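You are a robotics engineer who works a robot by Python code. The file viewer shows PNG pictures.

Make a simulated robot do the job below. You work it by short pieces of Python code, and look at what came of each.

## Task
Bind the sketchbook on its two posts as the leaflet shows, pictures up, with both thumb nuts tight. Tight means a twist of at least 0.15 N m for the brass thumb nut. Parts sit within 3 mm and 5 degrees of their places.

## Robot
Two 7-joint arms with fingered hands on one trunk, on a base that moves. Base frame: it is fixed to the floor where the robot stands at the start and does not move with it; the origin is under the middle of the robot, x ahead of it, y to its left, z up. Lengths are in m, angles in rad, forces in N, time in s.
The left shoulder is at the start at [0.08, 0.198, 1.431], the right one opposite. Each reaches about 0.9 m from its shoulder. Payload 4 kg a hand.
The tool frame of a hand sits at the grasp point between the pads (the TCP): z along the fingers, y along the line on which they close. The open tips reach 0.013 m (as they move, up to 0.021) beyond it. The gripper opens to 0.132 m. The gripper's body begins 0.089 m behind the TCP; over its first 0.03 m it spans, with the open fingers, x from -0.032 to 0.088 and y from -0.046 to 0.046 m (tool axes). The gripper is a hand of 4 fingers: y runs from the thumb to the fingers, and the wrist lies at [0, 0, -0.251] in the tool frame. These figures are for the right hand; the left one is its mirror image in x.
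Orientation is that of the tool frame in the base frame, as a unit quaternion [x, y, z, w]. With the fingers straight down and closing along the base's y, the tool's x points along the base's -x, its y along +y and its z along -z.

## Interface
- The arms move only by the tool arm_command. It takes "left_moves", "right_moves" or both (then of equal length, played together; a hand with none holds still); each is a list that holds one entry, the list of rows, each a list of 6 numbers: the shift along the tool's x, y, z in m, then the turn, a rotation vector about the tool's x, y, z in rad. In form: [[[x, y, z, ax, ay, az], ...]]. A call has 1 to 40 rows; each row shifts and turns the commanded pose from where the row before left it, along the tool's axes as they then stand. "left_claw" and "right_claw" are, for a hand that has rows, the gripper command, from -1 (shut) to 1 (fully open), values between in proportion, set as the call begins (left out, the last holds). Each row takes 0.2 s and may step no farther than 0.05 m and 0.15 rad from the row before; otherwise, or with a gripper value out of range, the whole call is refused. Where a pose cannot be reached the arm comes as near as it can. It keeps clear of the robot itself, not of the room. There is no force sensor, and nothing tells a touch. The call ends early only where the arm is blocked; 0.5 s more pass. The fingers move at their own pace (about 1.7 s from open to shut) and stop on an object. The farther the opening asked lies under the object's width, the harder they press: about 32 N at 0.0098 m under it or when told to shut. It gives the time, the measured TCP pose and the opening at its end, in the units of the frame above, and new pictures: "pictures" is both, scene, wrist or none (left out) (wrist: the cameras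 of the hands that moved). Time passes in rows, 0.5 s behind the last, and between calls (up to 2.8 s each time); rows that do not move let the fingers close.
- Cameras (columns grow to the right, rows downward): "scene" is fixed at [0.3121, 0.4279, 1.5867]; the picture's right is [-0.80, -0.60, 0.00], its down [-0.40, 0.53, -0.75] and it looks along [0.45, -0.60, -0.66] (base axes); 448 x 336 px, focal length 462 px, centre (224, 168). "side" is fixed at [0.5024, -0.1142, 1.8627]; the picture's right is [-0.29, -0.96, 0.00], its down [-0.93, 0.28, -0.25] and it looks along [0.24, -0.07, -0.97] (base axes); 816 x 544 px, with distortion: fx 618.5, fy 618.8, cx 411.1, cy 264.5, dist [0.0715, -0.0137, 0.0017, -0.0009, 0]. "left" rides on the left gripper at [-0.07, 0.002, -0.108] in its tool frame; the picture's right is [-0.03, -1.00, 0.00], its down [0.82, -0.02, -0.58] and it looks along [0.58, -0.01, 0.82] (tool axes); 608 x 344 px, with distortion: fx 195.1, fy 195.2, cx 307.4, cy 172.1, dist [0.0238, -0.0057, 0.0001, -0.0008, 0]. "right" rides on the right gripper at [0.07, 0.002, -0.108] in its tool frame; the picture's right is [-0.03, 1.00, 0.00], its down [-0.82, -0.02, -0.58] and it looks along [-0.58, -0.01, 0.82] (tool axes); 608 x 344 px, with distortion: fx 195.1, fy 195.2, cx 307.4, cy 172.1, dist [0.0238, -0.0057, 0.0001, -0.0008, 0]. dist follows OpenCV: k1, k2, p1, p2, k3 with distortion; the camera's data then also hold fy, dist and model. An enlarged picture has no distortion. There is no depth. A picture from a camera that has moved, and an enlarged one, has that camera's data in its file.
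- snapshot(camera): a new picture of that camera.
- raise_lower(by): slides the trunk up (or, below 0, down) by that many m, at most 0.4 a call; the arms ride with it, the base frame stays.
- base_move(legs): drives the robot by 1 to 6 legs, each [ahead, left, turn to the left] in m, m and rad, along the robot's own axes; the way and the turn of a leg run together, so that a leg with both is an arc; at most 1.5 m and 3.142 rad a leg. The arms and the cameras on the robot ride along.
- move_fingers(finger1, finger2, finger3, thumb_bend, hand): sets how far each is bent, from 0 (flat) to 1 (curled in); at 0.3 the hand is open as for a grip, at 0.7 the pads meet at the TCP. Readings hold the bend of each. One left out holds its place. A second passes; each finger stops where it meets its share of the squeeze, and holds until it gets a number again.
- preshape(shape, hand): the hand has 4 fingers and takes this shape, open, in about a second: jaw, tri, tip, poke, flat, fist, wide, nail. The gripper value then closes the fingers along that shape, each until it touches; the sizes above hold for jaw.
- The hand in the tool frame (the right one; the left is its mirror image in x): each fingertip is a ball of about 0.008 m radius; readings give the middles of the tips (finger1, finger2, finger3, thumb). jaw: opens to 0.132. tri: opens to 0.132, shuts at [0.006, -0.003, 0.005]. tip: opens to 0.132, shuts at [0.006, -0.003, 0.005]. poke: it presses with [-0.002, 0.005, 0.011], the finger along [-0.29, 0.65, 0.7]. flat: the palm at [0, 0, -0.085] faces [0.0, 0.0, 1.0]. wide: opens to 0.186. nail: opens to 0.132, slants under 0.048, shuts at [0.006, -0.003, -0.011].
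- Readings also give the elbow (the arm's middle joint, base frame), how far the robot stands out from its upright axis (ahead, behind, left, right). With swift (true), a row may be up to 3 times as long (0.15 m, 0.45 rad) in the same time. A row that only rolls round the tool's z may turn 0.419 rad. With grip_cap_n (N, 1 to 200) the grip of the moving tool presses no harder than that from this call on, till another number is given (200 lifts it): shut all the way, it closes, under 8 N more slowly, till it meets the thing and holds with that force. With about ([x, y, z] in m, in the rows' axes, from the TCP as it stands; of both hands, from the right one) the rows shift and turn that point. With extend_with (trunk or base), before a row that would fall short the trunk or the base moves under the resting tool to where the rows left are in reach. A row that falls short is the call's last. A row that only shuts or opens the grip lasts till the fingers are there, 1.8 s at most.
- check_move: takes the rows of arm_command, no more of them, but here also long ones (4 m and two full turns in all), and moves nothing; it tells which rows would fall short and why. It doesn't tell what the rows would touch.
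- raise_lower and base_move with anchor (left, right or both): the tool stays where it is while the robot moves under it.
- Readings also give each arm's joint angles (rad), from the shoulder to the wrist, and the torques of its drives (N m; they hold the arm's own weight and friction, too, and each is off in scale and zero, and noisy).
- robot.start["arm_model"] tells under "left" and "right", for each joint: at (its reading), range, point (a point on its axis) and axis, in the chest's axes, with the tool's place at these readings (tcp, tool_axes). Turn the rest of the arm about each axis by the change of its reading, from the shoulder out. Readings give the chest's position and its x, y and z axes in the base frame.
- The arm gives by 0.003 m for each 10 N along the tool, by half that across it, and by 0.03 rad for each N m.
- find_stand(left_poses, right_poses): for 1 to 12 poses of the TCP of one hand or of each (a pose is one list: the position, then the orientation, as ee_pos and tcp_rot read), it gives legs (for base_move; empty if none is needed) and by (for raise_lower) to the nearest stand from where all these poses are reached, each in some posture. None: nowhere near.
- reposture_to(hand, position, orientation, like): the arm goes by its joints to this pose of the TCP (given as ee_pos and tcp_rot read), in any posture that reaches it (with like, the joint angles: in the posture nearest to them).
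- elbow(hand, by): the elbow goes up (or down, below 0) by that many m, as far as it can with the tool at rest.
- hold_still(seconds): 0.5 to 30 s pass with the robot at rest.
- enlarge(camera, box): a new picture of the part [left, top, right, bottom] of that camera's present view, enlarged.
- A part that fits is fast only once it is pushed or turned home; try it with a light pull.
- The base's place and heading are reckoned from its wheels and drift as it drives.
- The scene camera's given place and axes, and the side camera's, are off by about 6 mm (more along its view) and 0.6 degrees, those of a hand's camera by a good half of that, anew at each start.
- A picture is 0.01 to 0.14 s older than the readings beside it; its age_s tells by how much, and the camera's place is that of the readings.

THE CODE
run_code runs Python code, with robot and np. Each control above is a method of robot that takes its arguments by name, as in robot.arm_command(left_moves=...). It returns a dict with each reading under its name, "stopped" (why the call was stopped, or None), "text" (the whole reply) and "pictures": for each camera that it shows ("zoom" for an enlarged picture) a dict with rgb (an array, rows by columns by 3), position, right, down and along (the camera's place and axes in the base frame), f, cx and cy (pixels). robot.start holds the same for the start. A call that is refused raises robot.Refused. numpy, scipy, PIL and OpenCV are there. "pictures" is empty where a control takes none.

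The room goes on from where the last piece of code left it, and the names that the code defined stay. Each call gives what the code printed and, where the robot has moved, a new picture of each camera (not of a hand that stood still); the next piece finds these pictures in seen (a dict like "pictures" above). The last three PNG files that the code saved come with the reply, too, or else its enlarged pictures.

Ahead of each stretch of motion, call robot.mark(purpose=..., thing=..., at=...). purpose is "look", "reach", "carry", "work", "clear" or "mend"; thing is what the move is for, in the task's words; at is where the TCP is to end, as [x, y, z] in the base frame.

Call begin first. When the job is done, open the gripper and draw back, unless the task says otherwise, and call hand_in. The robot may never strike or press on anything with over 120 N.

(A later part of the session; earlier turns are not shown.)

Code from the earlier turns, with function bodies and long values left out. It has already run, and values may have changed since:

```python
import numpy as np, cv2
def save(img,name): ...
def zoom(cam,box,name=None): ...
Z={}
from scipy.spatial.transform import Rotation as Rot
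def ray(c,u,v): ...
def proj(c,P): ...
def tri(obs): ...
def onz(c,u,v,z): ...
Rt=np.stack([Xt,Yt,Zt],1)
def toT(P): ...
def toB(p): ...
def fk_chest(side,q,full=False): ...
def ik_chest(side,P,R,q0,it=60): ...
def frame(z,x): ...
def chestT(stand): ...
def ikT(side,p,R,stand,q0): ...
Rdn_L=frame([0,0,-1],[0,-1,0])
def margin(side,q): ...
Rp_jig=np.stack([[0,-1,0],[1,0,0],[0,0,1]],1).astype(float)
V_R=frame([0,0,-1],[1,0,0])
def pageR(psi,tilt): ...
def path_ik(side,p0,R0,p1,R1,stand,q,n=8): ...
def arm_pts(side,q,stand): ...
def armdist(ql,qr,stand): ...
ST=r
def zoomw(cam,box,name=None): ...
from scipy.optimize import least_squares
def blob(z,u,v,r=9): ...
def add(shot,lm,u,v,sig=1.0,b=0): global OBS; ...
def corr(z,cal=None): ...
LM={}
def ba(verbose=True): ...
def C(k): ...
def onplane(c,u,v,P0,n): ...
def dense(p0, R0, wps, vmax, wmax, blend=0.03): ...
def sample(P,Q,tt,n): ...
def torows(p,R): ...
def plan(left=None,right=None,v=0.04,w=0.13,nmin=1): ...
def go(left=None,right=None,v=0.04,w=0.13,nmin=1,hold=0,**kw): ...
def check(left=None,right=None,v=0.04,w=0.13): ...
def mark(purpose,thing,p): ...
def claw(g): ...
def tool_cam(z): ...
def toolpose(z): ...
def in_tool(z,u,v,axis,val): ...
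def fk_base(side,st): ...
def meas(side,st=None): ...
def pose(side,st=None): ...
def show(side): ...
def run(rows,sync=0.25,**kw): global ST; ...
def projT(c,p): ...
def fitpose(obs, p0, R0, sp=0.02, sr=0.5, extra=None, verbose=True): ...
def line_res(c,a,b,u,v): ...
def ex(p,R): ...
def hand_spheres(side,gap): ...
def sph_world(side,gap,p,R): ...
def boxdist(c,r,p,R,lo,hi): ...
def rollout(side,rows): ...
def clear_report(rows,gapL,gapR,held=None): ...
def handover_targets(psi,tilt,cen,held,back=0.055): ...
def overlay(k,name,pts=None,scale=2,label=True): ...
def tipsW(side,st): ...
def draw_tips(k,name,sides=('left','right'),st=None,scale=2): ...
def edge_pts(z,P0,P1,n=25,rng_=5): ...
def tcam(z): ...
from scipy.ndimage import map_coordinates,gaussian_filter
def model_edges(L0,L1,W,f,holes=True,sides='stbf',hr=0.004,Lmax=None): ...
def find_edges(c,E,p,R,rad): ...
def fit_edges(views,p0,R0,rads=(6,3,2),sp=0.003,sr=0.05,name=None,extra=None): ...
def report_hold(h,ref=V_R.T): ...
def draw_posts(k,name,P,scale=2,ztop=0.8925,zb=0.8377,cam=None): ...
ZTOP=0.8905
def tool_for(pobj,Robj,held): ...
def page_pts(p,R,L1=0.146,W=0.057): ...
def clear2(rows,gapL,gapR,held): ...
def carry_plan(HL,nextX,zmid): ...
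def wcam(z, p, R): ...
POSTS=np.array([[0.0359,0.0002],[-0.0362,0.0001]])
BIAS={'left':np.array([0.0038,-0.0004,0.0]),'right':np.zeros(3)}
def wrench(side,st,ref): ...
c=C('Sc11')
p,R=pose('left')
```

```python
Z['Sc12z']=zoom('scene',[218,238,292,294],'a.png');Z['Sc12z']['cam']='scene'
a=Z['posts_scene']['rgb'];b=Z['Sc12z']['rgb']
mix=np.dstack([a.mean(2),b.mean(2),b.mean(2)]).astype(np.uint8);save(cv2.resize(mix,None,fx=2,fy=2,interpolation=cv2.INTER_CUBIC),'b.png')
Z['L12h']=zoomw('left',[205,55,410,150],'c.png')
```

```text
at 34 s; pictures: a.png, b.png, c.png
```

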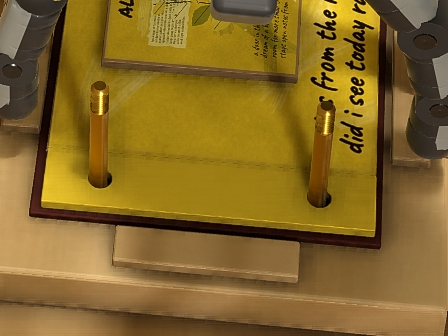

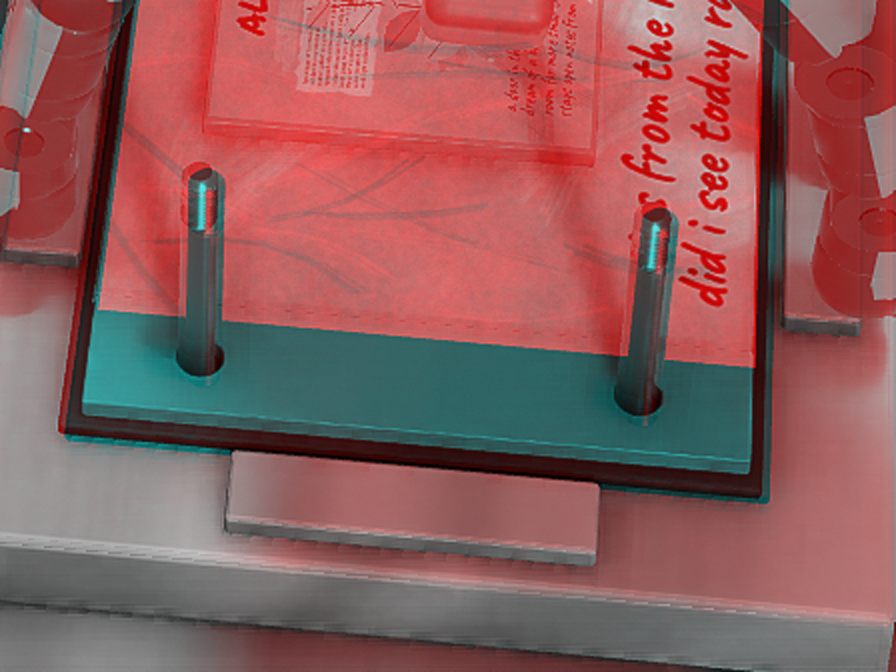

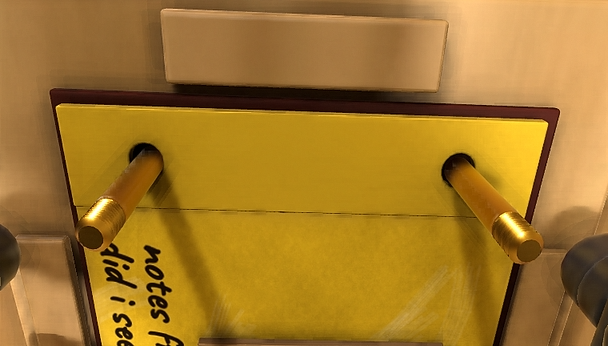

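```python
c=C('Sc12z');c0=C('posts_scene')
sh=toT(onz(c,29.5,216,0.8377))-toT(onz(c0,33.5,218.5,0.8377));print(sh)
POSTS=POSTS+[0.0013,-0.0008];PC=POSTS.mean(0)
def locate(z,side,pts,p=None,R=None,rot=0.002):
    # pts: (table point,u,v); returns the shift true-EST of the tool
    if p is None: p,R=pose(side)
    def res(x):
        c=wcam(z,p+x[:3],Rot.from_rotvec(x[3:]).as_matrix()@R)
        return np.concatenate([projT(c,np.array(P,float))-[u,v] for P,u,v in pts]+[x[:3]/0.01,x[3:]/rot])
    s=least_squares(res,np.zeros(6),x_scale=0.001);print('res',res(s.x)[:-6].round(1),'shift mm',(s.x[:3]*1000).round(2),'turn',np.degrees(s.x[3:]).round(2));return s.x
def covpts(): return np.r_[PC+[-0.0575,0.0136],0.8377],np.r_[PC+[0.0573,0.0135],0.8377]
cn,cf=covpts()
x=locate(Z['L12h'],'left',[(np.r_[POSTS[1],ZTOP],91,237),(np.r_[POSTS[0],ZTOP],530,250),(cn,50,89),(cf,560,107)])
print(pose('left')[0])
```

```text
[ 0.0014 -0.0008 -0.    ]
res [-0.5  0.3  1.1 -1.3  0.1  0.4 -0.9  1. ] shift mm [ 2.49  0.26 -1.06] turn [-0.1   0.07  0.04]
[-0.0022 -0.0359  0.8678]
at 34 s; pictures: none, as the robot has not moved
```

```python
BIAS['left']=np.array([0.0025,0.0003,-0.001])
SP={'s1':(0.2103,0.0293),'s2':(0.2102,-0.013),'s3':(0.2102,-0.055),'s4':(0.2103,-0.0971),'k':(0.2103,-0.1392)}
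def strip_hover(k,dz=0.022): return np.array([SP[k][0],SP[k][1]-0.018,0.8417+dz])-BIAS['left']
p,R=pose('left');t=strip_hover('s1')
wp=[([p[0],p[1],0.905],Rdn_L,0.03),([p[0]+0.03,p[1]+0.003,0.92],Rdn_L),([t[0]-0.06,t[1]-0.005,0.92],Rdn_L),(t+[0,0,0.012],Rdn_L),(t,Rdn_L,0.02)]
rows=plan(left=wp);clear2(rows,0.126,0.02,None)
mark('reach','grey spacer',strip_hover('s1',0))
run(rows,sync=0,left_claw=claw(0.128))
Z['L13']=zoomw('left',[160,60,460,260],'a.png')
p,R=pose('left')
z=dict(Z['L13']);c=wcam(z,p+BIAS['left'],R);print({n:proj(c,LM[n]).round(1) for n in['s1a','s1b','s2a','s2b','s3a','s3b','s4a','s4b']})
```

```text
hand-hand 0.171 left-rack 0.135 right-rack 0.021 right-wall 0.066
 posts [0.016 0.016 0.016 0.016 0.017 0.025 0.032 0.044 0.056 0.071 0.079 0.088 0.088 0.088] 0.015500000000000078
left p [0.2074 0.013  0.8667] d [-0.4  2.   2. ] dR [ 0.16 -0.04 -0.05] gap 0.1278 q [-0.236, 0.26, 0.251, 1.204, 2.409, 2.124, -0.283]
{'s1a': array([383.6, 111.1]), 's1b': array([213.3, 106.3]), 's2a': array([368.4, 192.1]), 's2b': array([223.5, 188.1]), 's3a': array([357.6, 251.8]), 's3b': array([230.7, 249. ]), 's4a': array([349.1, 298.6]), 's4b': array([236.5, 296.2])}
at 36 s; pictures: scene, left, side, a.png
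```

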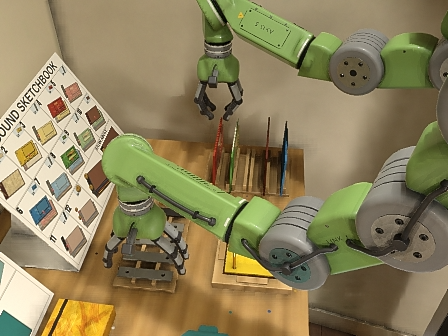

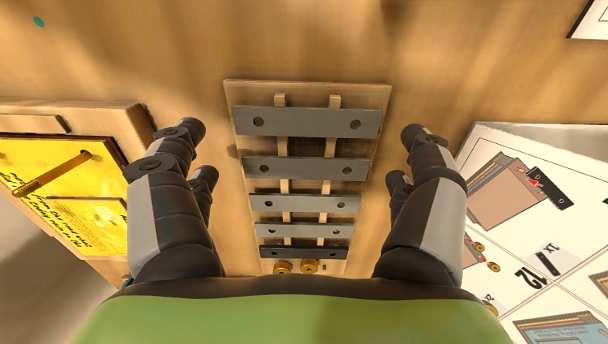

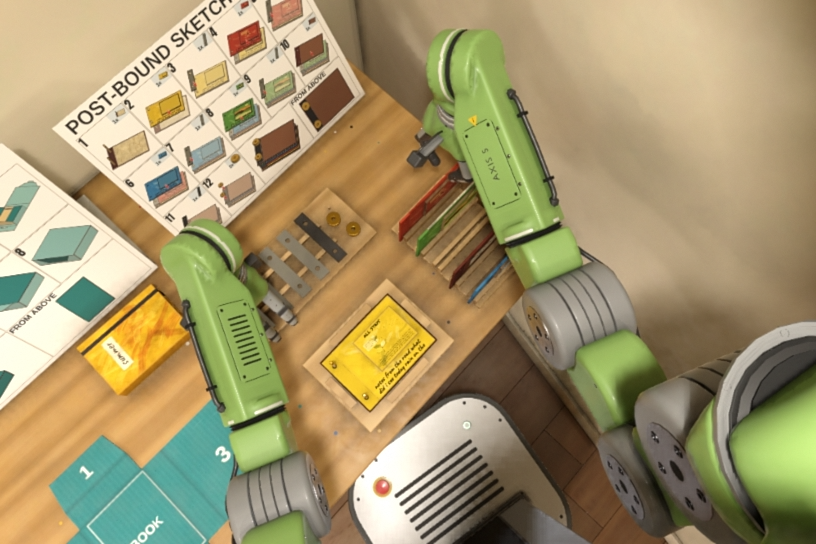

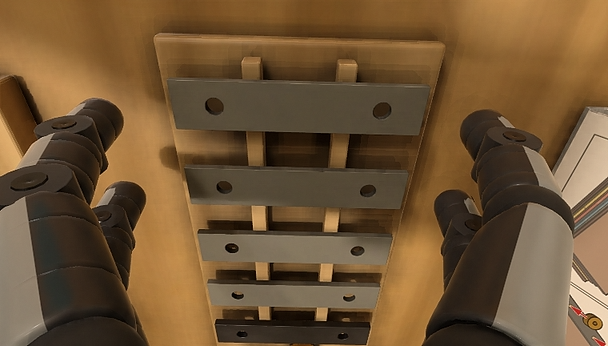

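```python
def strip_edges(w=0.011,Lh=0.0541,f=0.002,sides='stbf'):
    E=[]
    for t in np.linspace(-0.92,0.92,22):
        if 's' in sides: E.append(((-w,Lh*t,f),(0,1,0)))
        if 'f' in sides: E.append(((w,Lh*t,f),(0,1,0)))
    for t in np.linspace(-0.8,0.8,8):
        if 't' in sides: E.append(((w*t,Lh,f),(1,0,0)))
        if 'b' in sides: E.append(((w*t,-Lh,f),(1,0,0)))
    for y in(0.036,-0.036):
        for a in np.linspace(0,2*np.pi,24,endpoint=False): E.append(((0.004*np.cos(a),y+0.004*np.sin(a),f),(-np.sin(a),np.cos(a),0)))
    return E
ES=strip_edges(sides='tbf')
Z['L13h']=zoomw('left',[215,85,405,190])
p,R=pose('left');pt=p+BIAS['left']
h0=(R.T@(np.array([*SP['s1'],0.8362])-pt),R.T@Rp_jig)
hs=fit_edges([(tcam(Z['L13h']),ES)],*h0,rads=(6,3,2),sr=0.01,name='a.png');report_hold(h0);report_hold(hs)
```

```text
edges 86 median px 0.23 inliers 79
origin in tool (mm) [-18.    0.   27.5] turn (deg, tool axes) [-0.  0. -0.]
origin in tool (mm) [-17.93   0.17  28.15] turn (deg, tool axes) [-0.33 -0.75  0.  ]
at 36 s; pictures: a.png
```

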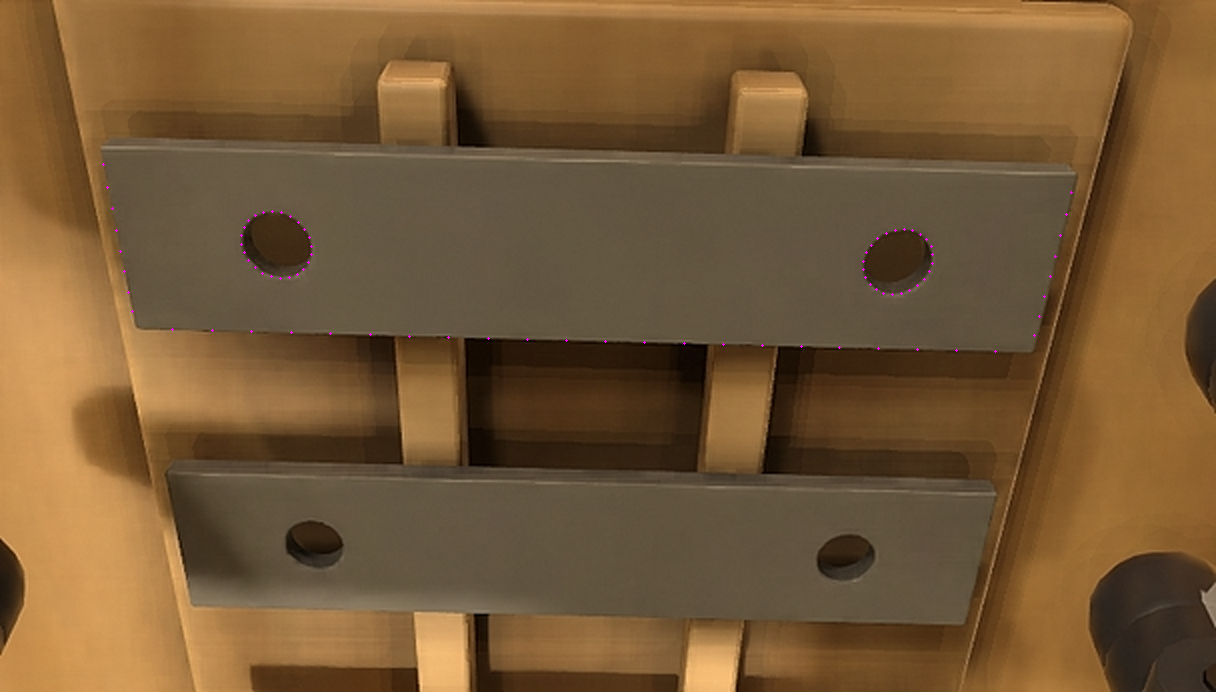

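```python
d=hs[0]-np.array([-0.018,0,0.0052]);t=p+R@d
mark('reach','grey spacer',t)
go(left=[(t,Rdn_L)],v=0.012,sync=0,grip_cap_n=12)
ST=robot.move_fingers(finger1=0.45,thumb_bend=0.45,hand='left')
print(ST['left_fingertips'],ST['left_bend'],ST['left_finger_gap'])
Z['L14']=zoomw('left',[185,80,435,200],'b.png')
h=fit_edges([(tcam(Z['L14']),ES)],np.array([-0.018,0,0.0052]),V_R.T,rads=(8,4,2),sr=0.03,name='a.png');report_hold(h)
```

```text
left p [0.2069 0.0106 0.8433] d [-0.7 -0.3  1.5] dR [ 0.16 -0.04 -0.05] gap 0.1278 q [-0.237, 0.284, 0.199, 1.164, 2.468, 2.018, -0.222]
[[-0.018, 0.0595, 0.0064], [0.0181, 0.0718, 0.0047], [0.0181, -0.0712, 0.0062], [-0.0188, -0.0663, 0.0059]] [0.39, 0.31, 0.31, 0.34] 0.1102
edges 86 median px 0.18 inliers 81
origin in tool (mm) [-18.47  -0.62   4.22] turn (deg, tool axes) [-0.32 -0.88 -0.05]
at 38 s; pictures: scene, left, side, b.png, a.png
```

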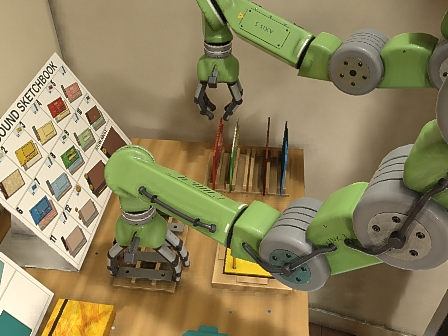

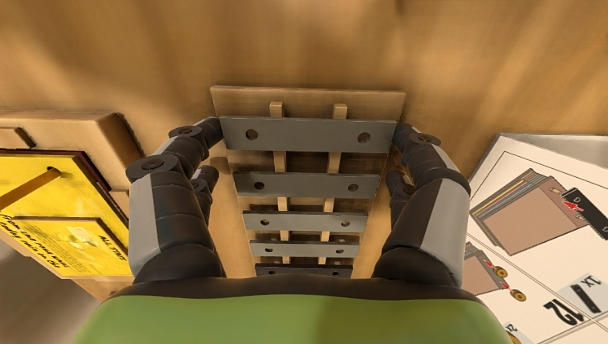

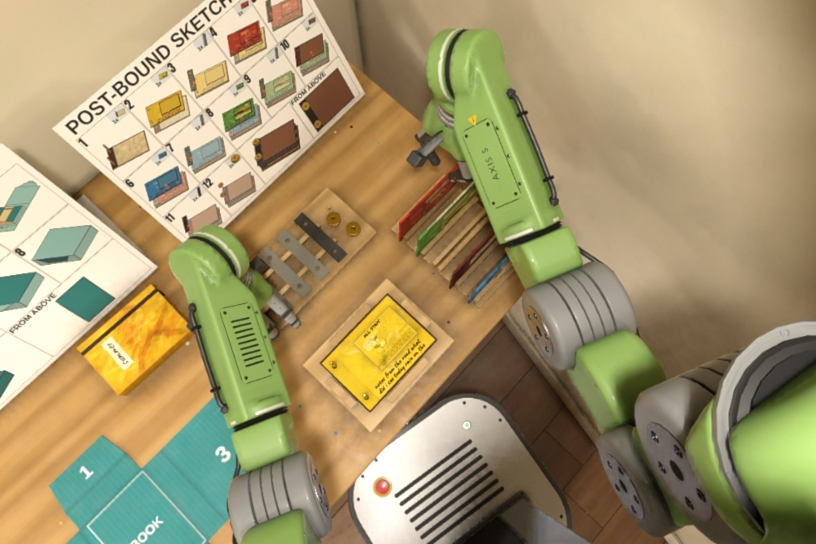

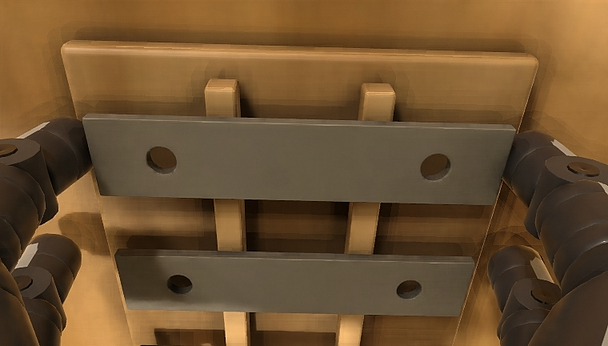

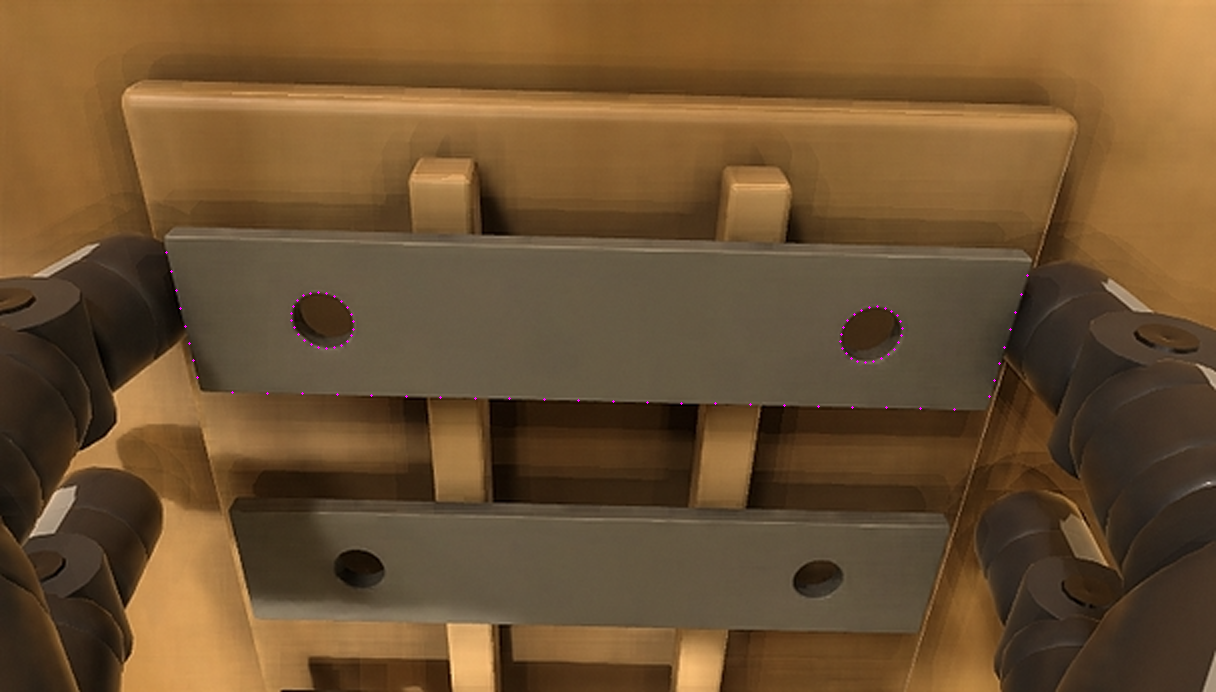

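```python
r=robot.snapshot(camera='left');print(r.keys());print(r['text'][:600])
Z['L14t']=zoomw('left',[370,100,450,170],'a.png');zoomw('left',[175,95,255,165],'b.png');
```

```text
dict_keys(['stopped', 'text', 'taken', 'pictures'])
taken
at 38 s; pictures: a.png, b.png
```

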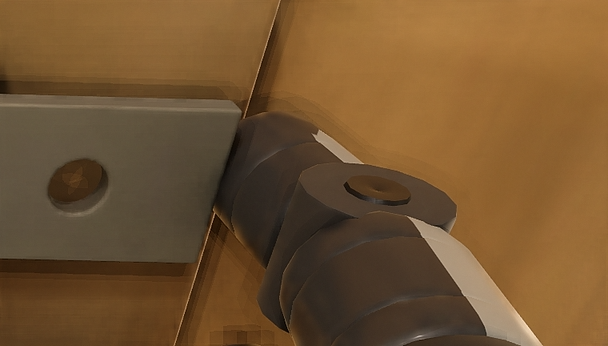

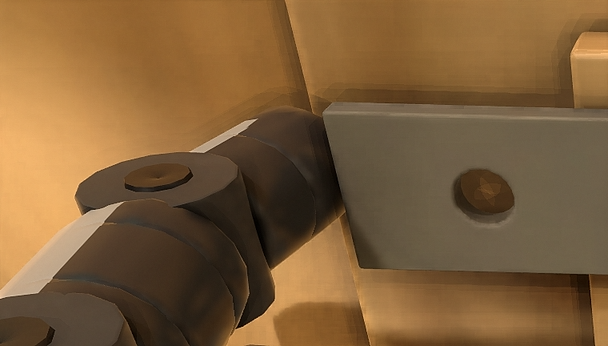

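```python
p,R=pose('left')
mark('carry','grey spacer',[PC[0],PC[1]-0.018,0.90])
go(left=[(p+[0,0,0.014],Rdn_L)],v=0.007,sync=0)
print(ST['left_fingertips'],ST['left_bend'],ST['left_finger_gap'])
Z['L15']=zoomw('left',[185,80,435,200])
HS=fit_edges([(tcam(Z['L15']),ES)],*h,rads=(8,4,2),sr=0.1,name='a.png');report_hold(HS)
```

```text
left p [0.2075 0.0112 0.8555] d [-0.1  0.3 -0.3] dR [ 0.11 -0.2  -0.05] gap 0.1064 q [-0.234, 0.271, 0.229, 1.185, 2.438, 2.073, -0.255]
[[-0.0177, 0.0595, 0.0061], [0.0181, 0.0718, 0.0047], [0.0181, -0.0712, 0.0062], [-0.0182, -0.0616, 0.0066]] [0.38, 0.31, 0.31, 0.36] 0.1064
edges 84 median px 0.28 inliers 72
origin in tool (mm) [-18.26   2.2    3.3 ] turn (deg, tool axes) [-0.42  0.55 -0.08]
at 39 s; pictures: scene, left, side, a.png
```

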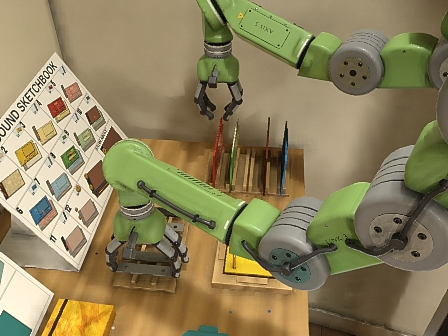

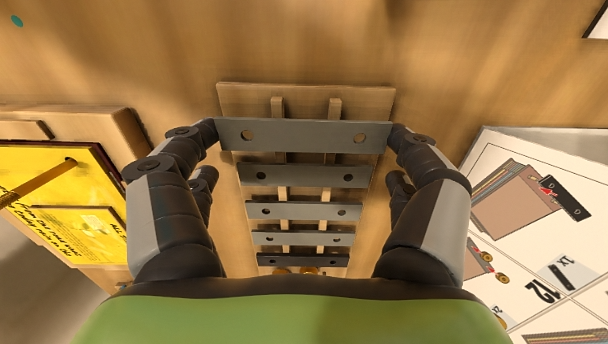

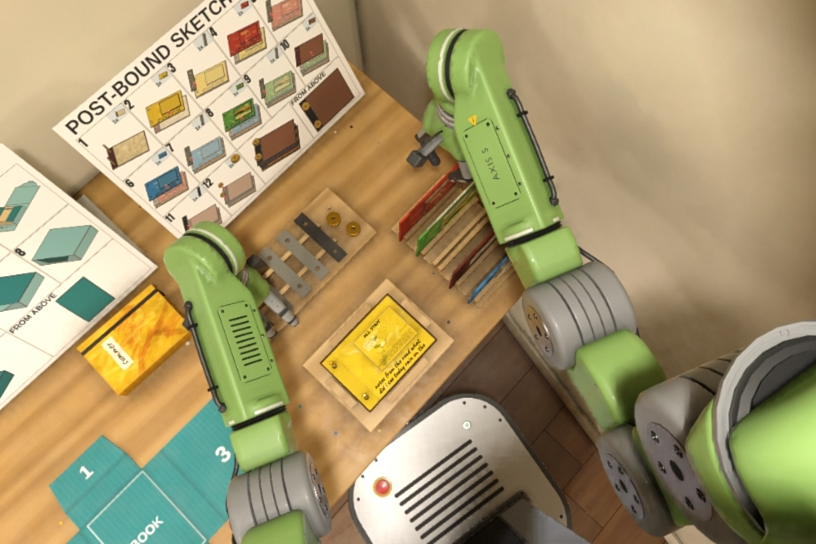

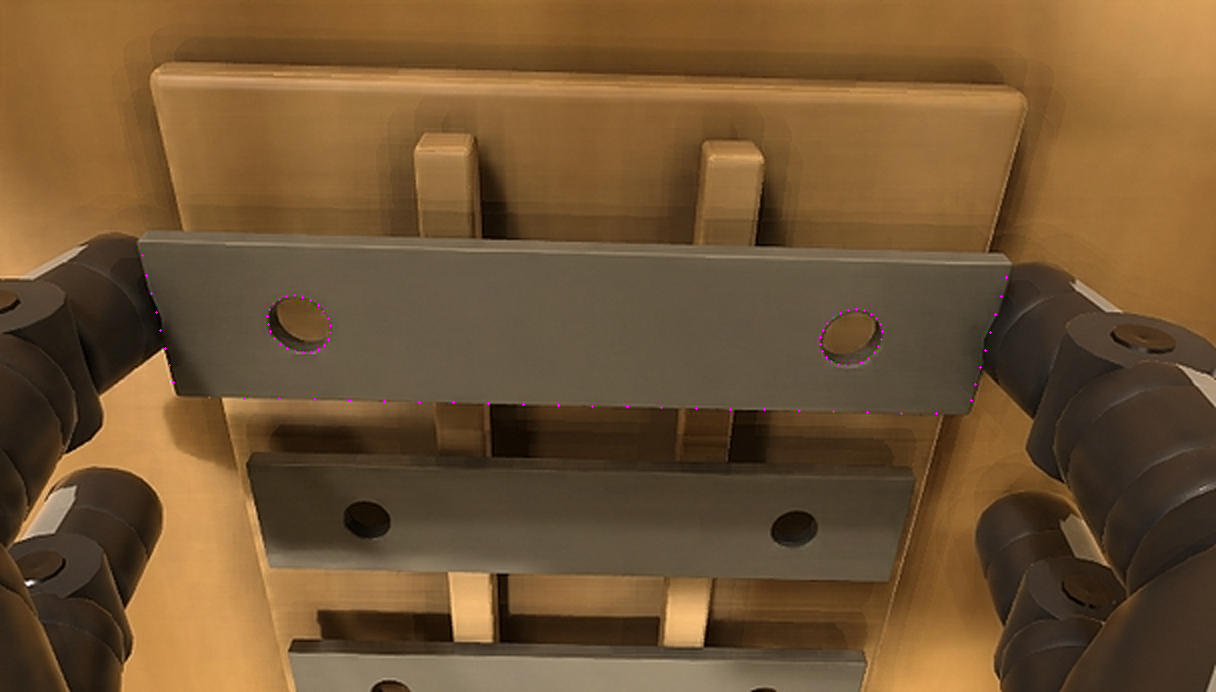

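```python
def strip_carry(HS,zmid=0.8965):
    p,R=pose('left');t=tool_for(np.r_[PC,zmid]-BIAS['left'],Rp_jig,HS)
    Rg=Rot.from_rotvec([0,0,Rot.from_matrix(t[1]@Rdn_L.T).as_rotvec()[2]]).as_matrix()@Rdn_L
    t=(np.r_[PC,zmid]-BIAS['left']-Rg@HS[0],Rg)
    return [([p[0]-0.015,p[1]+0.05*(t[0][1]-p[1]),0.895],Rg),([p[0]-0.06,p[1]+0.3*(t[0][1]-p[1]),0.917],Rg),([t[0][0]+0.012,t[0][1],0.915],Rg),t+(0.015,)]
wp=strip_carry(HS)
rows=plan(left=wp);clear2(rows,0.126,0.02,None)
run(rows,sync=0)
Z['L16']=zoomw('left',[185,60,435,200])
HS=fit_edges([(tcam(Z['L16']),ES)],*HS,rads=(6,3,2),sr=0.1);report_hold(HS)
Z['L16h']=zoomw('left',[215,75,400,165])
p,R=pose('left');draw_posts('L16h','a.png',POSTS,ztop=ZTOP,cam=wcam(Z['L16h'],p+BIAS['left'],R))
print([projT(wcam(Z['L16h'],p+BIAS['left'],R),q)*2 for q in covpts()])
```

```text
hand-hand 0.182 left-rack 0.169 right-rack 0.021 right-wall 0.066
 posts [0.053 0.04  0.027 0.017 0.014 0.012 0.011 0.011 0.01  0.018 0.018 0.02  0.021 0.022] 0.010379139851371363
left p [ 0.0006 -0.02    0.9003] d [-0.2 -0.8 -0.5] dR [0.14 0.21 0.03] gap 0.1063 q [-0.621, -0.286, 0.461, 1.747, 2.161, 2.494, -0.143]
edges 86 median px 0.38 inliers 58
origin in tool (mm) [-18.16   2.05   3.07] turn (deg, tool axes) [-1.06 -1.51  0.38]
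[array([145.2752, 142.5613]), array([1033.4728,  170.397 ])]
at 42 s; pictures: scene, left, side, a.png
```

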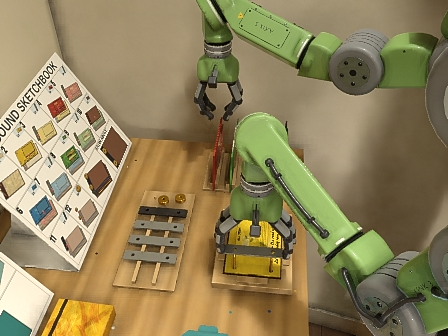

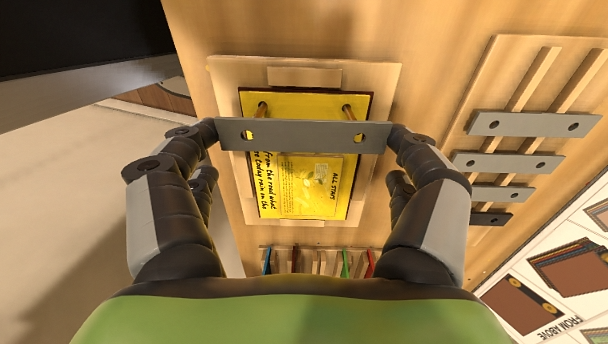

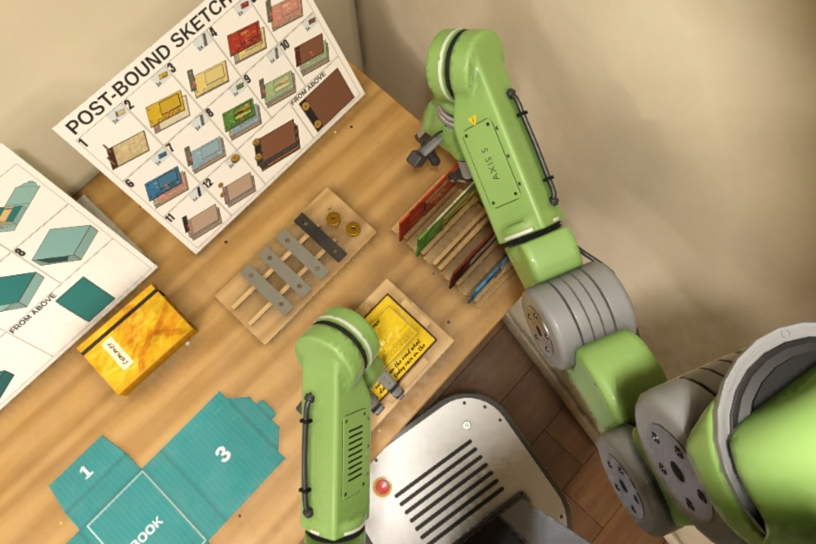

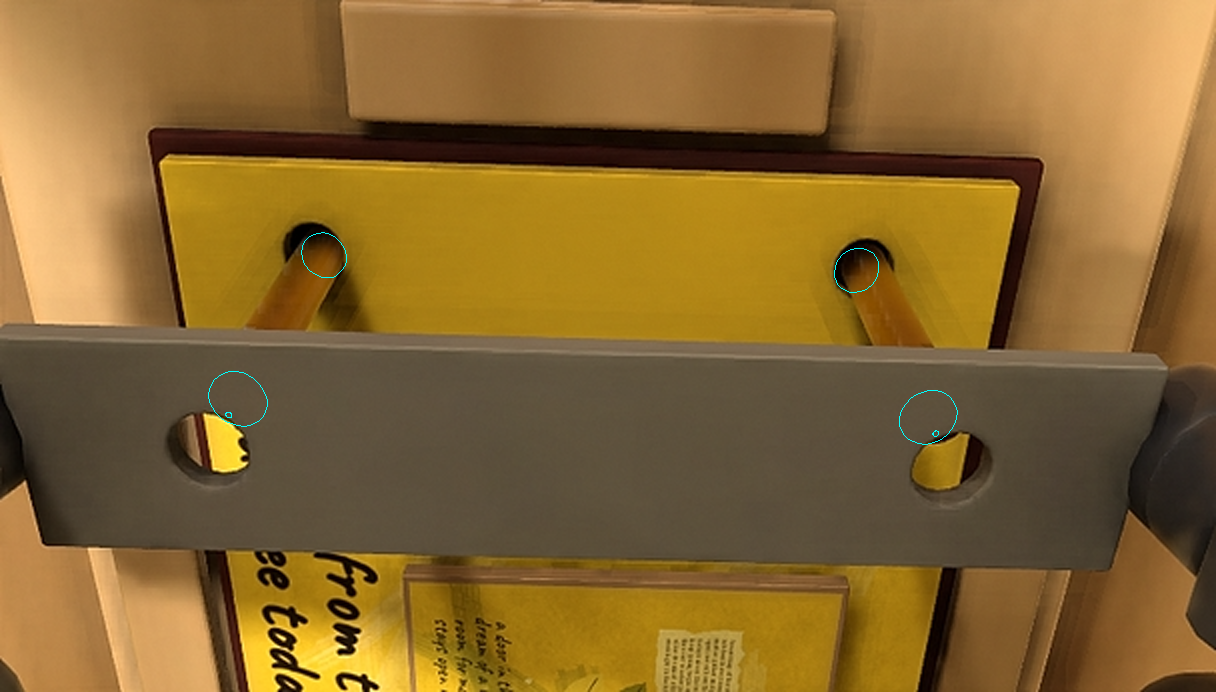

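```python
def jig_edges(c,zlo,zhi,posts=True):
    o=toT(c['position']);E=[]
    if posts:
        for x,y in POSTS:
            d=np.array([x,y])-o[:2];n=np.array([-d[1],d[0]])/np.linalg.norm(d)
            for zz in np.linspace(zlo,zhi,8):
                for s in(1,-1): E.append(((x+s*0.003*n[0],y+s*0.003*n[1],zz),(0,0,1)))
    for s in(1,-1):
        for xx in np.linspace(0.036,0.055,8): E.append(((PC[0]+s*xx,PC[1]+0.0135,0.8345),(1,0,0)))
        for yy in np.linspace(0.011,-0.006,8): E.append(((PC[0]+s*0.0574,PC[1]+yy,0.8377),(0,1,0)))
    return E
def locate_jig(z,side,zlo,zhi,name=None,posts=True,rads=(7,4,2)):
    p,R=pose(side);c=wcam(z,p+BIAS[side],R);E=jig_edges(c,zlo,zhi,posts);c0=np.r_[PC,0.87]
    E=[(tuple(np.array(q)-c0),t) for q,t in E]
    def ex(pp_,RR):
        w=Rot.from_matrix(RR).as_rotvec();return [w[0]/0.0015,w[1]/0.0015,(pp_[2]-c0[2])/0.0007]
    pj,Rj=fit_edges([(c,E)],c0,np.eye(3),rads=rads,sr=0.01,name=name,extra=ex)
    d=pj-c0;yaw=Rot.from_matrix(Rj).as_rotvec()[2];print('posts seen off by mm',(d*1000).round(2),'yaw deg',round(np.degrees(yaw),2));return d,yaw
d,yaw=locate_jig(Z['L16h'],'left',0.848,0.864,name='a.png')
HS=fit_edges([(tcam(Z['L16h']),ES)],*HS,rads=(4,2),sr=0.1,name='b.png');report_hold(HS)
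```

```text
edges 54 median px 0.19 inliers 46
posts seen off by mm [ 0.18  1.1  -3.99] yaw deg 0.67
edges 80 median px 0.32 inliers 54
origin in tool (mm) [-18.15   2.08   2.99] turn (deg, tool axes) [-0.91 -1.66  0.28]
at 42 s; pictures: a.png, b.png
```

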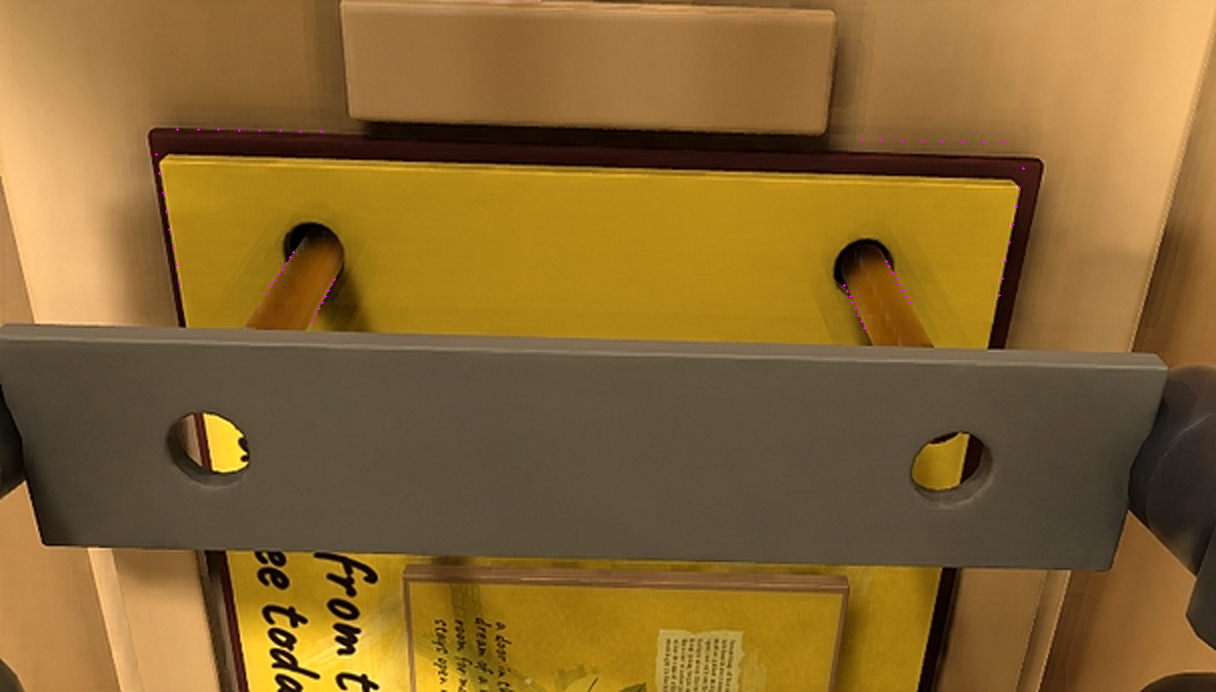

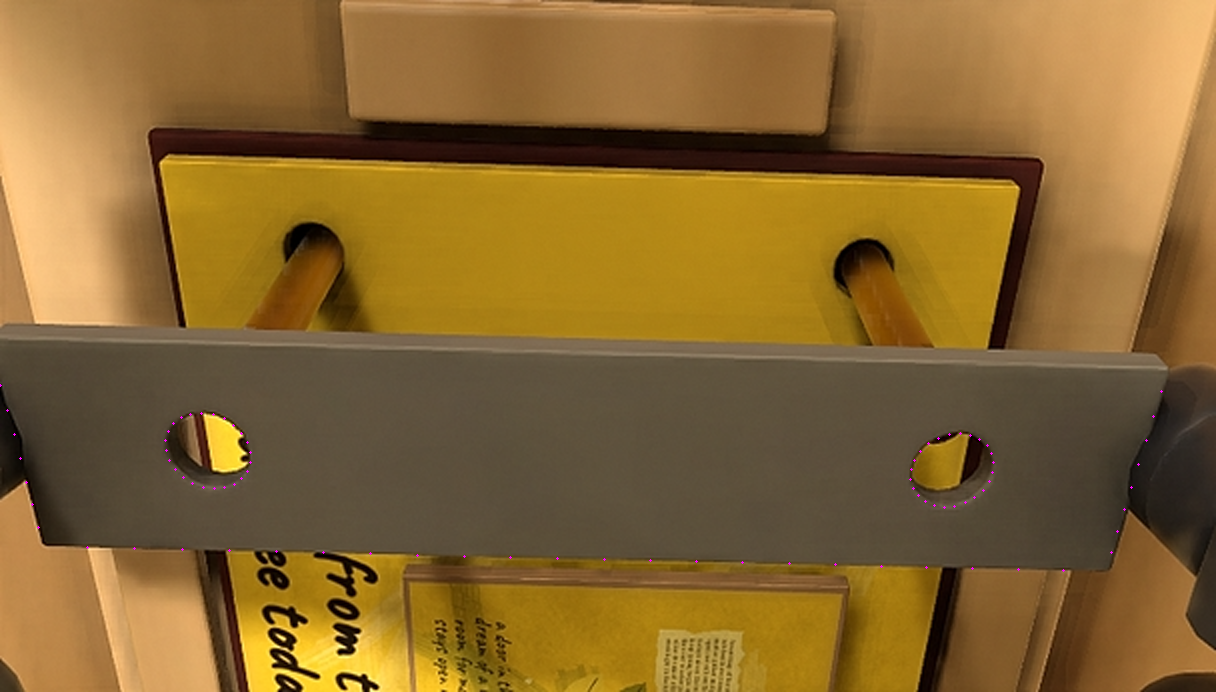

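```python
def find_edges(c,E,p,R,rad):
    im=gaussian_filter(c['rgb'].astype(float),(0.7,0.7,0));H,W=im.shape[:2];out=[]
    for e in E:
        q,t=e[:2]
        a=projT(c,p+R@np.array(q));b=projT(c,p+R@(np.array(q)+1e-4*np.array(t)));d=(b-a)/np.linalg.norm(b-a);nn=np.array([-d[1],d[0]])
        if len(e)>2 and (projT(c,p+R@(np.array(q)+1e-4*np.array(e[2])))-a)@nn<0: nn=-nn
        s=np.arange(-rad-1,rad+1.01,0.25);P=a+s[:,None]*nn
        if P.min()<1 or P[:,0].max()>W-2 or P[:,1].max()>H-2: continue
        v=np.stack([map_coordinates(im[...,k],[P[:,1],P[:,0]],order=1) for k in range(3)],1)
        g=np.linalg.norm(v[6:]-v[:-6],axis=1)
        if len(e)>2: g=g*((v[6:]-v[:-6]).sum(1)>0)
        ss=s[3:-3];g2=g*np.exp(-0.5*(ss/(rad*0.9))**2);i=g2.argmax()
        if g[i]<10 or i in(0,len(g)-1): continue
        lo,hi=max(0,i-3),min(len(g),i+4);w=np.maximum(g[lo:hi]-0.6*g[i],0);out.append((q,nn,a+nn*(w@ss[lo:hi]/w.sum())))
    return out
_fe=fit_edges
def fit_edges(views,p0,R0,name=None,**kw):
    p,R=_fe(views,p0,R0,**kw)
    if name:
        c,E=views[0];img=cv2.resize(c['rgb'],None,fx=2,fy=2,interpolation=cv2.INTER_CUBIC)
        for e in E:
            u=(projT(c,p+R@np.array(e[0]))+0.5)*2-0.5;cv2.circle(img,(int(round(u[0])),int(round(u[1]))),1,(0,255,255),-1)
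        save(img,name)
    return p,R
def jig_edges(c,zlo,zhi,posts=True,ymin=0.0):
    o=toT(c['position']);E=[]
    if posts:
        for x,y in POSTS:
            d=np.array([x,y])-o[:2];n=np.array([-d[1],d[0]])/np.linalg.norm(d)
            for zz in np.linspace(zlo,zhi,8):
                for s in(1,-1): E.append(((x+s*0.0029*n[0],y+s*0.0029*n[1],zz),(0,0,1)))
    for s in(1,-1):
        for xx in np.linspace(0.036,0.055,8): E.append(((PC[0]+s*xx,PC[1]+0.0135,0.8345),(1,0,0),(0,1,0)))
        for yy in np.linspace(0.012,ymin,8): E.append(((PC[0]+s*0.0574,PC[1]+yy,0.8377),(0,1,0),(s,0,0)))
    return E
def locate_jig(z,side,zlo,zhi,name=None,posts=True,rads=(9,4,2)):
    p,R=pose(side);c=wcam(z,p+BIAS[side],R);E=jig_edges(c,zlo,zhi,posts);c0=np.r_[PC,0.87]
    E=[(tuple(np.array(e[0])-c0),)+tuple(e[1:]) for e in E]
    def ex(pp_,RR):
        w=Rot.from_matrix(RR).as_rotvec();return [w[0]/0.0015,w[1]/0.0015,(pp_[2]-c0[2])/0.0007]
    pj,Rj=fit_edges([(c,E)],c0,np.eye(3),rads=rads,sr=0.01,name=name,extra=ex)
    d=pj-c0;yaw=Rot.from_matrix(Rj).as_rotvec()[2];print('posts seen off by mm',(d*1000).round(2),'yaw deg',round(np.degrees(yaw),2));return d,yaw
d,yaw=locate_jig(Z['L16h'],'left',0.848,0.864,name='a.png')
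d2,yaw2=locate_jig(Z['L16h'],'left',0.848,0.864,posts=False)
```

```text
edges 64 median px 0.13 inliers 61
posts seen off by mm [0.32 0.94 1.04] yaw deg -0.14
edges 32 median px 0.05 inliers 32
posts seen off by mm [0.61 1.43 1.16] yaw deg -0.2
at 42 s; pictures: a.png
```

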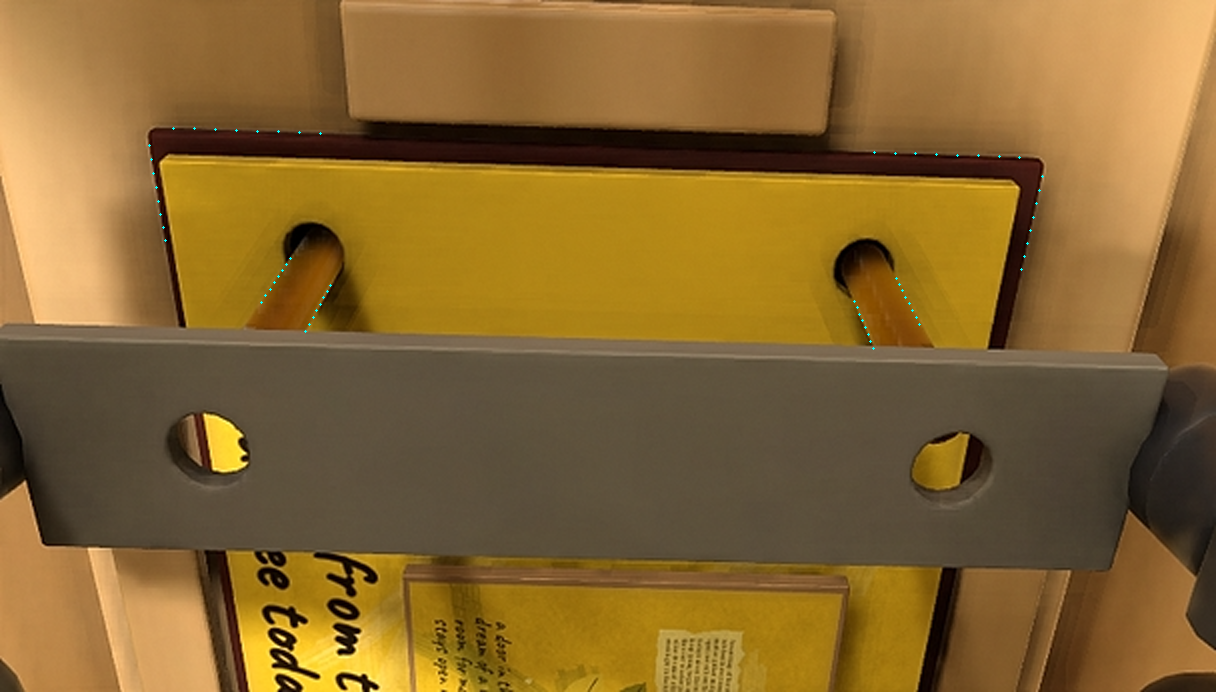

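```python
BIAS['left']=BIAS['left']-d
def seat_pose(H,zmid,yaw=0,level=False):
    p,R=pose('left');Rt_=Rot.from_rotvec([0,0,yaw]).as_matrix()@Rp_jig@H[1].T
    if not level: Rt_=Rot.from_rotvec([0,0,Rot.from_matrix(Rt_@R.T).as_rotvec()[2]]).as_matrix()@R
    return (np.r_[PC,zmid]-BIAS['left']-Rt_@H[0],Rt_)
t1=seat_pose(HS,0.8935,yaw);t2=seat_pose(HS,0.885,yaw);t3=seat_pose(HS,0.8535,yaw)
mark('carry','grey spacer',t3[0])
go(left=[t1+(0.002,),t2+(0.004,)],sync=0)
Z['L17h']=zoomw('left',[215,75,400,165])
h=fit_edges([(tcam(Z['L17h']),ES)],*HS,rads=(4,2),sr=0.1,name='a.png');report_hold(h)
```

```text
left p [ 0.001  -0.0175  0.8899] d [-0.1  0.7 -0.1] dR [ 0.14  0.21 -0.28] gap 0.1063 q [-0.613, -0.278, 0.424, 1.747, 2.206, 2.435, -0.106]
edges 76 median px 0.23 inliers 58
origin in tool (mm) [-17.95   2.32   3.13] turn (deg, tool axes) [-0.86 -0.88  0.28]
at 43 s; pictures: scene, left, side, a.png
```

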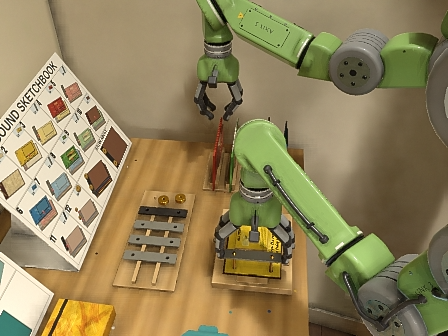

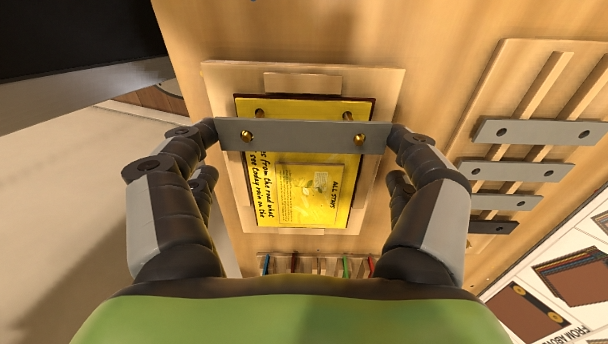

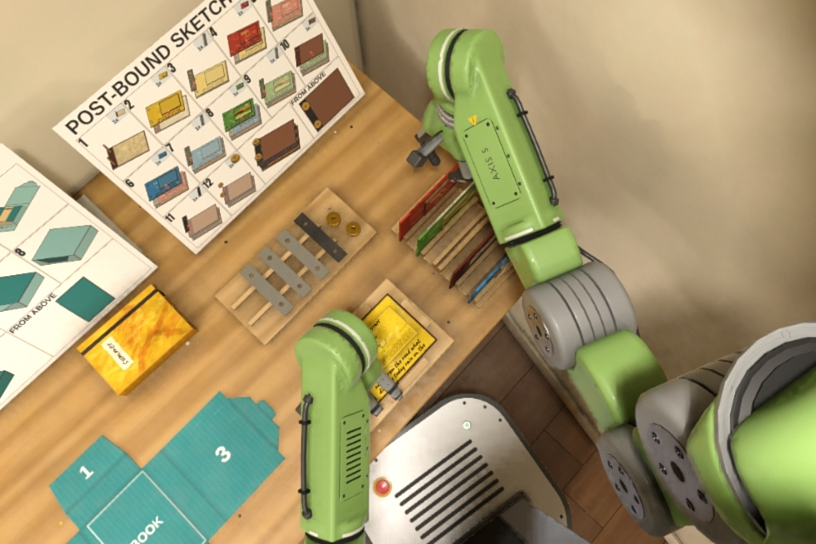

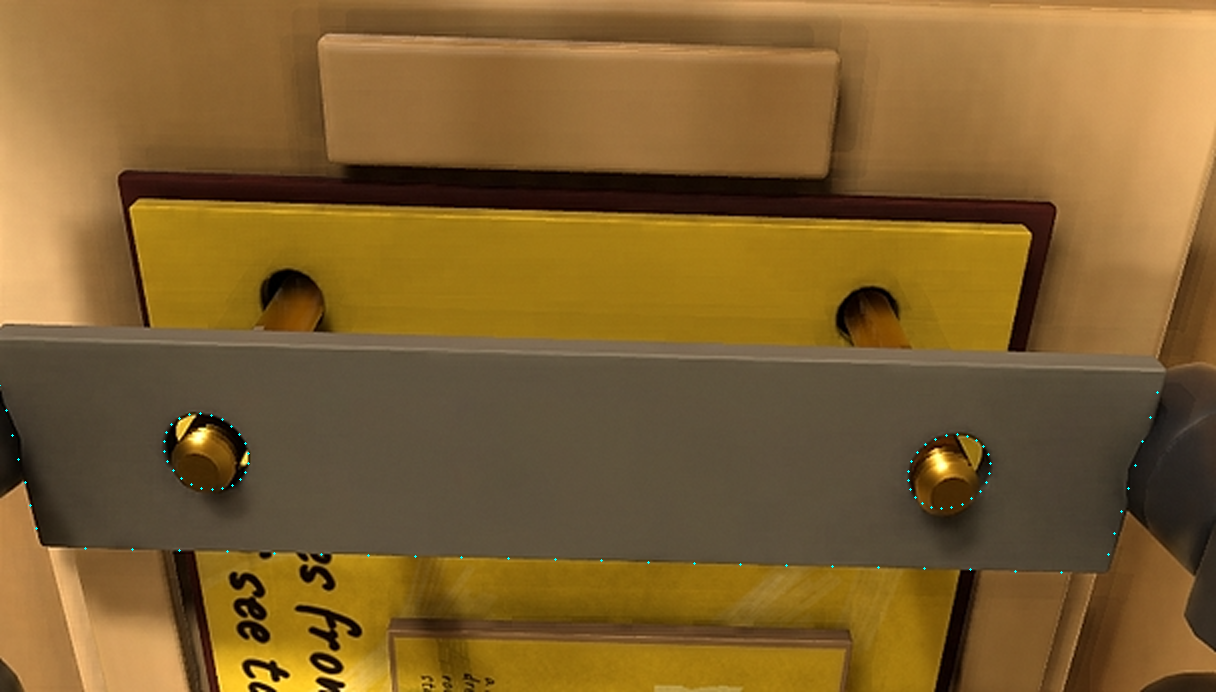

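```python
go(left=[t3],v=0.012,sync=0)
mark('clear','grey spacer',t3[0])
run({'left':[[0.]*6]},sync=0,left_claw=1.0)
Z['L18']=zoomw('left',[185,50,435,200],'a.png')
Z['R18']=zoomw('right',[215,0,400,180],'b.png')
z=Z['R18'];p,R=pose('right');c=wcam(z,p,R)
def rack_edges(X,ztop=0.9344,t=0.002,y0=-0.262,y1=-0.33):
    return [((X+s*t,y,ztop),(0,1,0)) for s in(1,-1) for y in np.linspace(y0,y1,10)]
img=cv2.resize(z['rgb'],None,fx=2,fy=2,interpolation=cv2.INTER_CUBIC)
for X in(0.1056,0.0657):
    for e in rack_edges(X,y1=-0.382):
        u=(projT(c,np.array(e[0]))+0.5)*2-0.5;cv2.circle(img,(int(round(u[0])),int(round(u[1]))),1,(0,255,255),-1)
save(img,'b.png')
```

```text
left p [ 0.0023 -0.0185  0.8587] d [ 1.2 -0.3  0.2] dR [ 0.34  0.33 -0.18] gap 0.0997 q [-0.611, -0.241, 0.332, 1.714, 2.316, 2.276, 0.0]
left p [ 0.0023 -0.0183  0.8588] d [ 1.2 -0.1  0.3] dR [ 0.14  0.21 -0.18] gap 0.1314 q [-0.611, -0.243, 0.332, 1.716, 2.318, 2.274, 0.002]
at 46 s; pictures: scene, left, side, a.png, b.png
```

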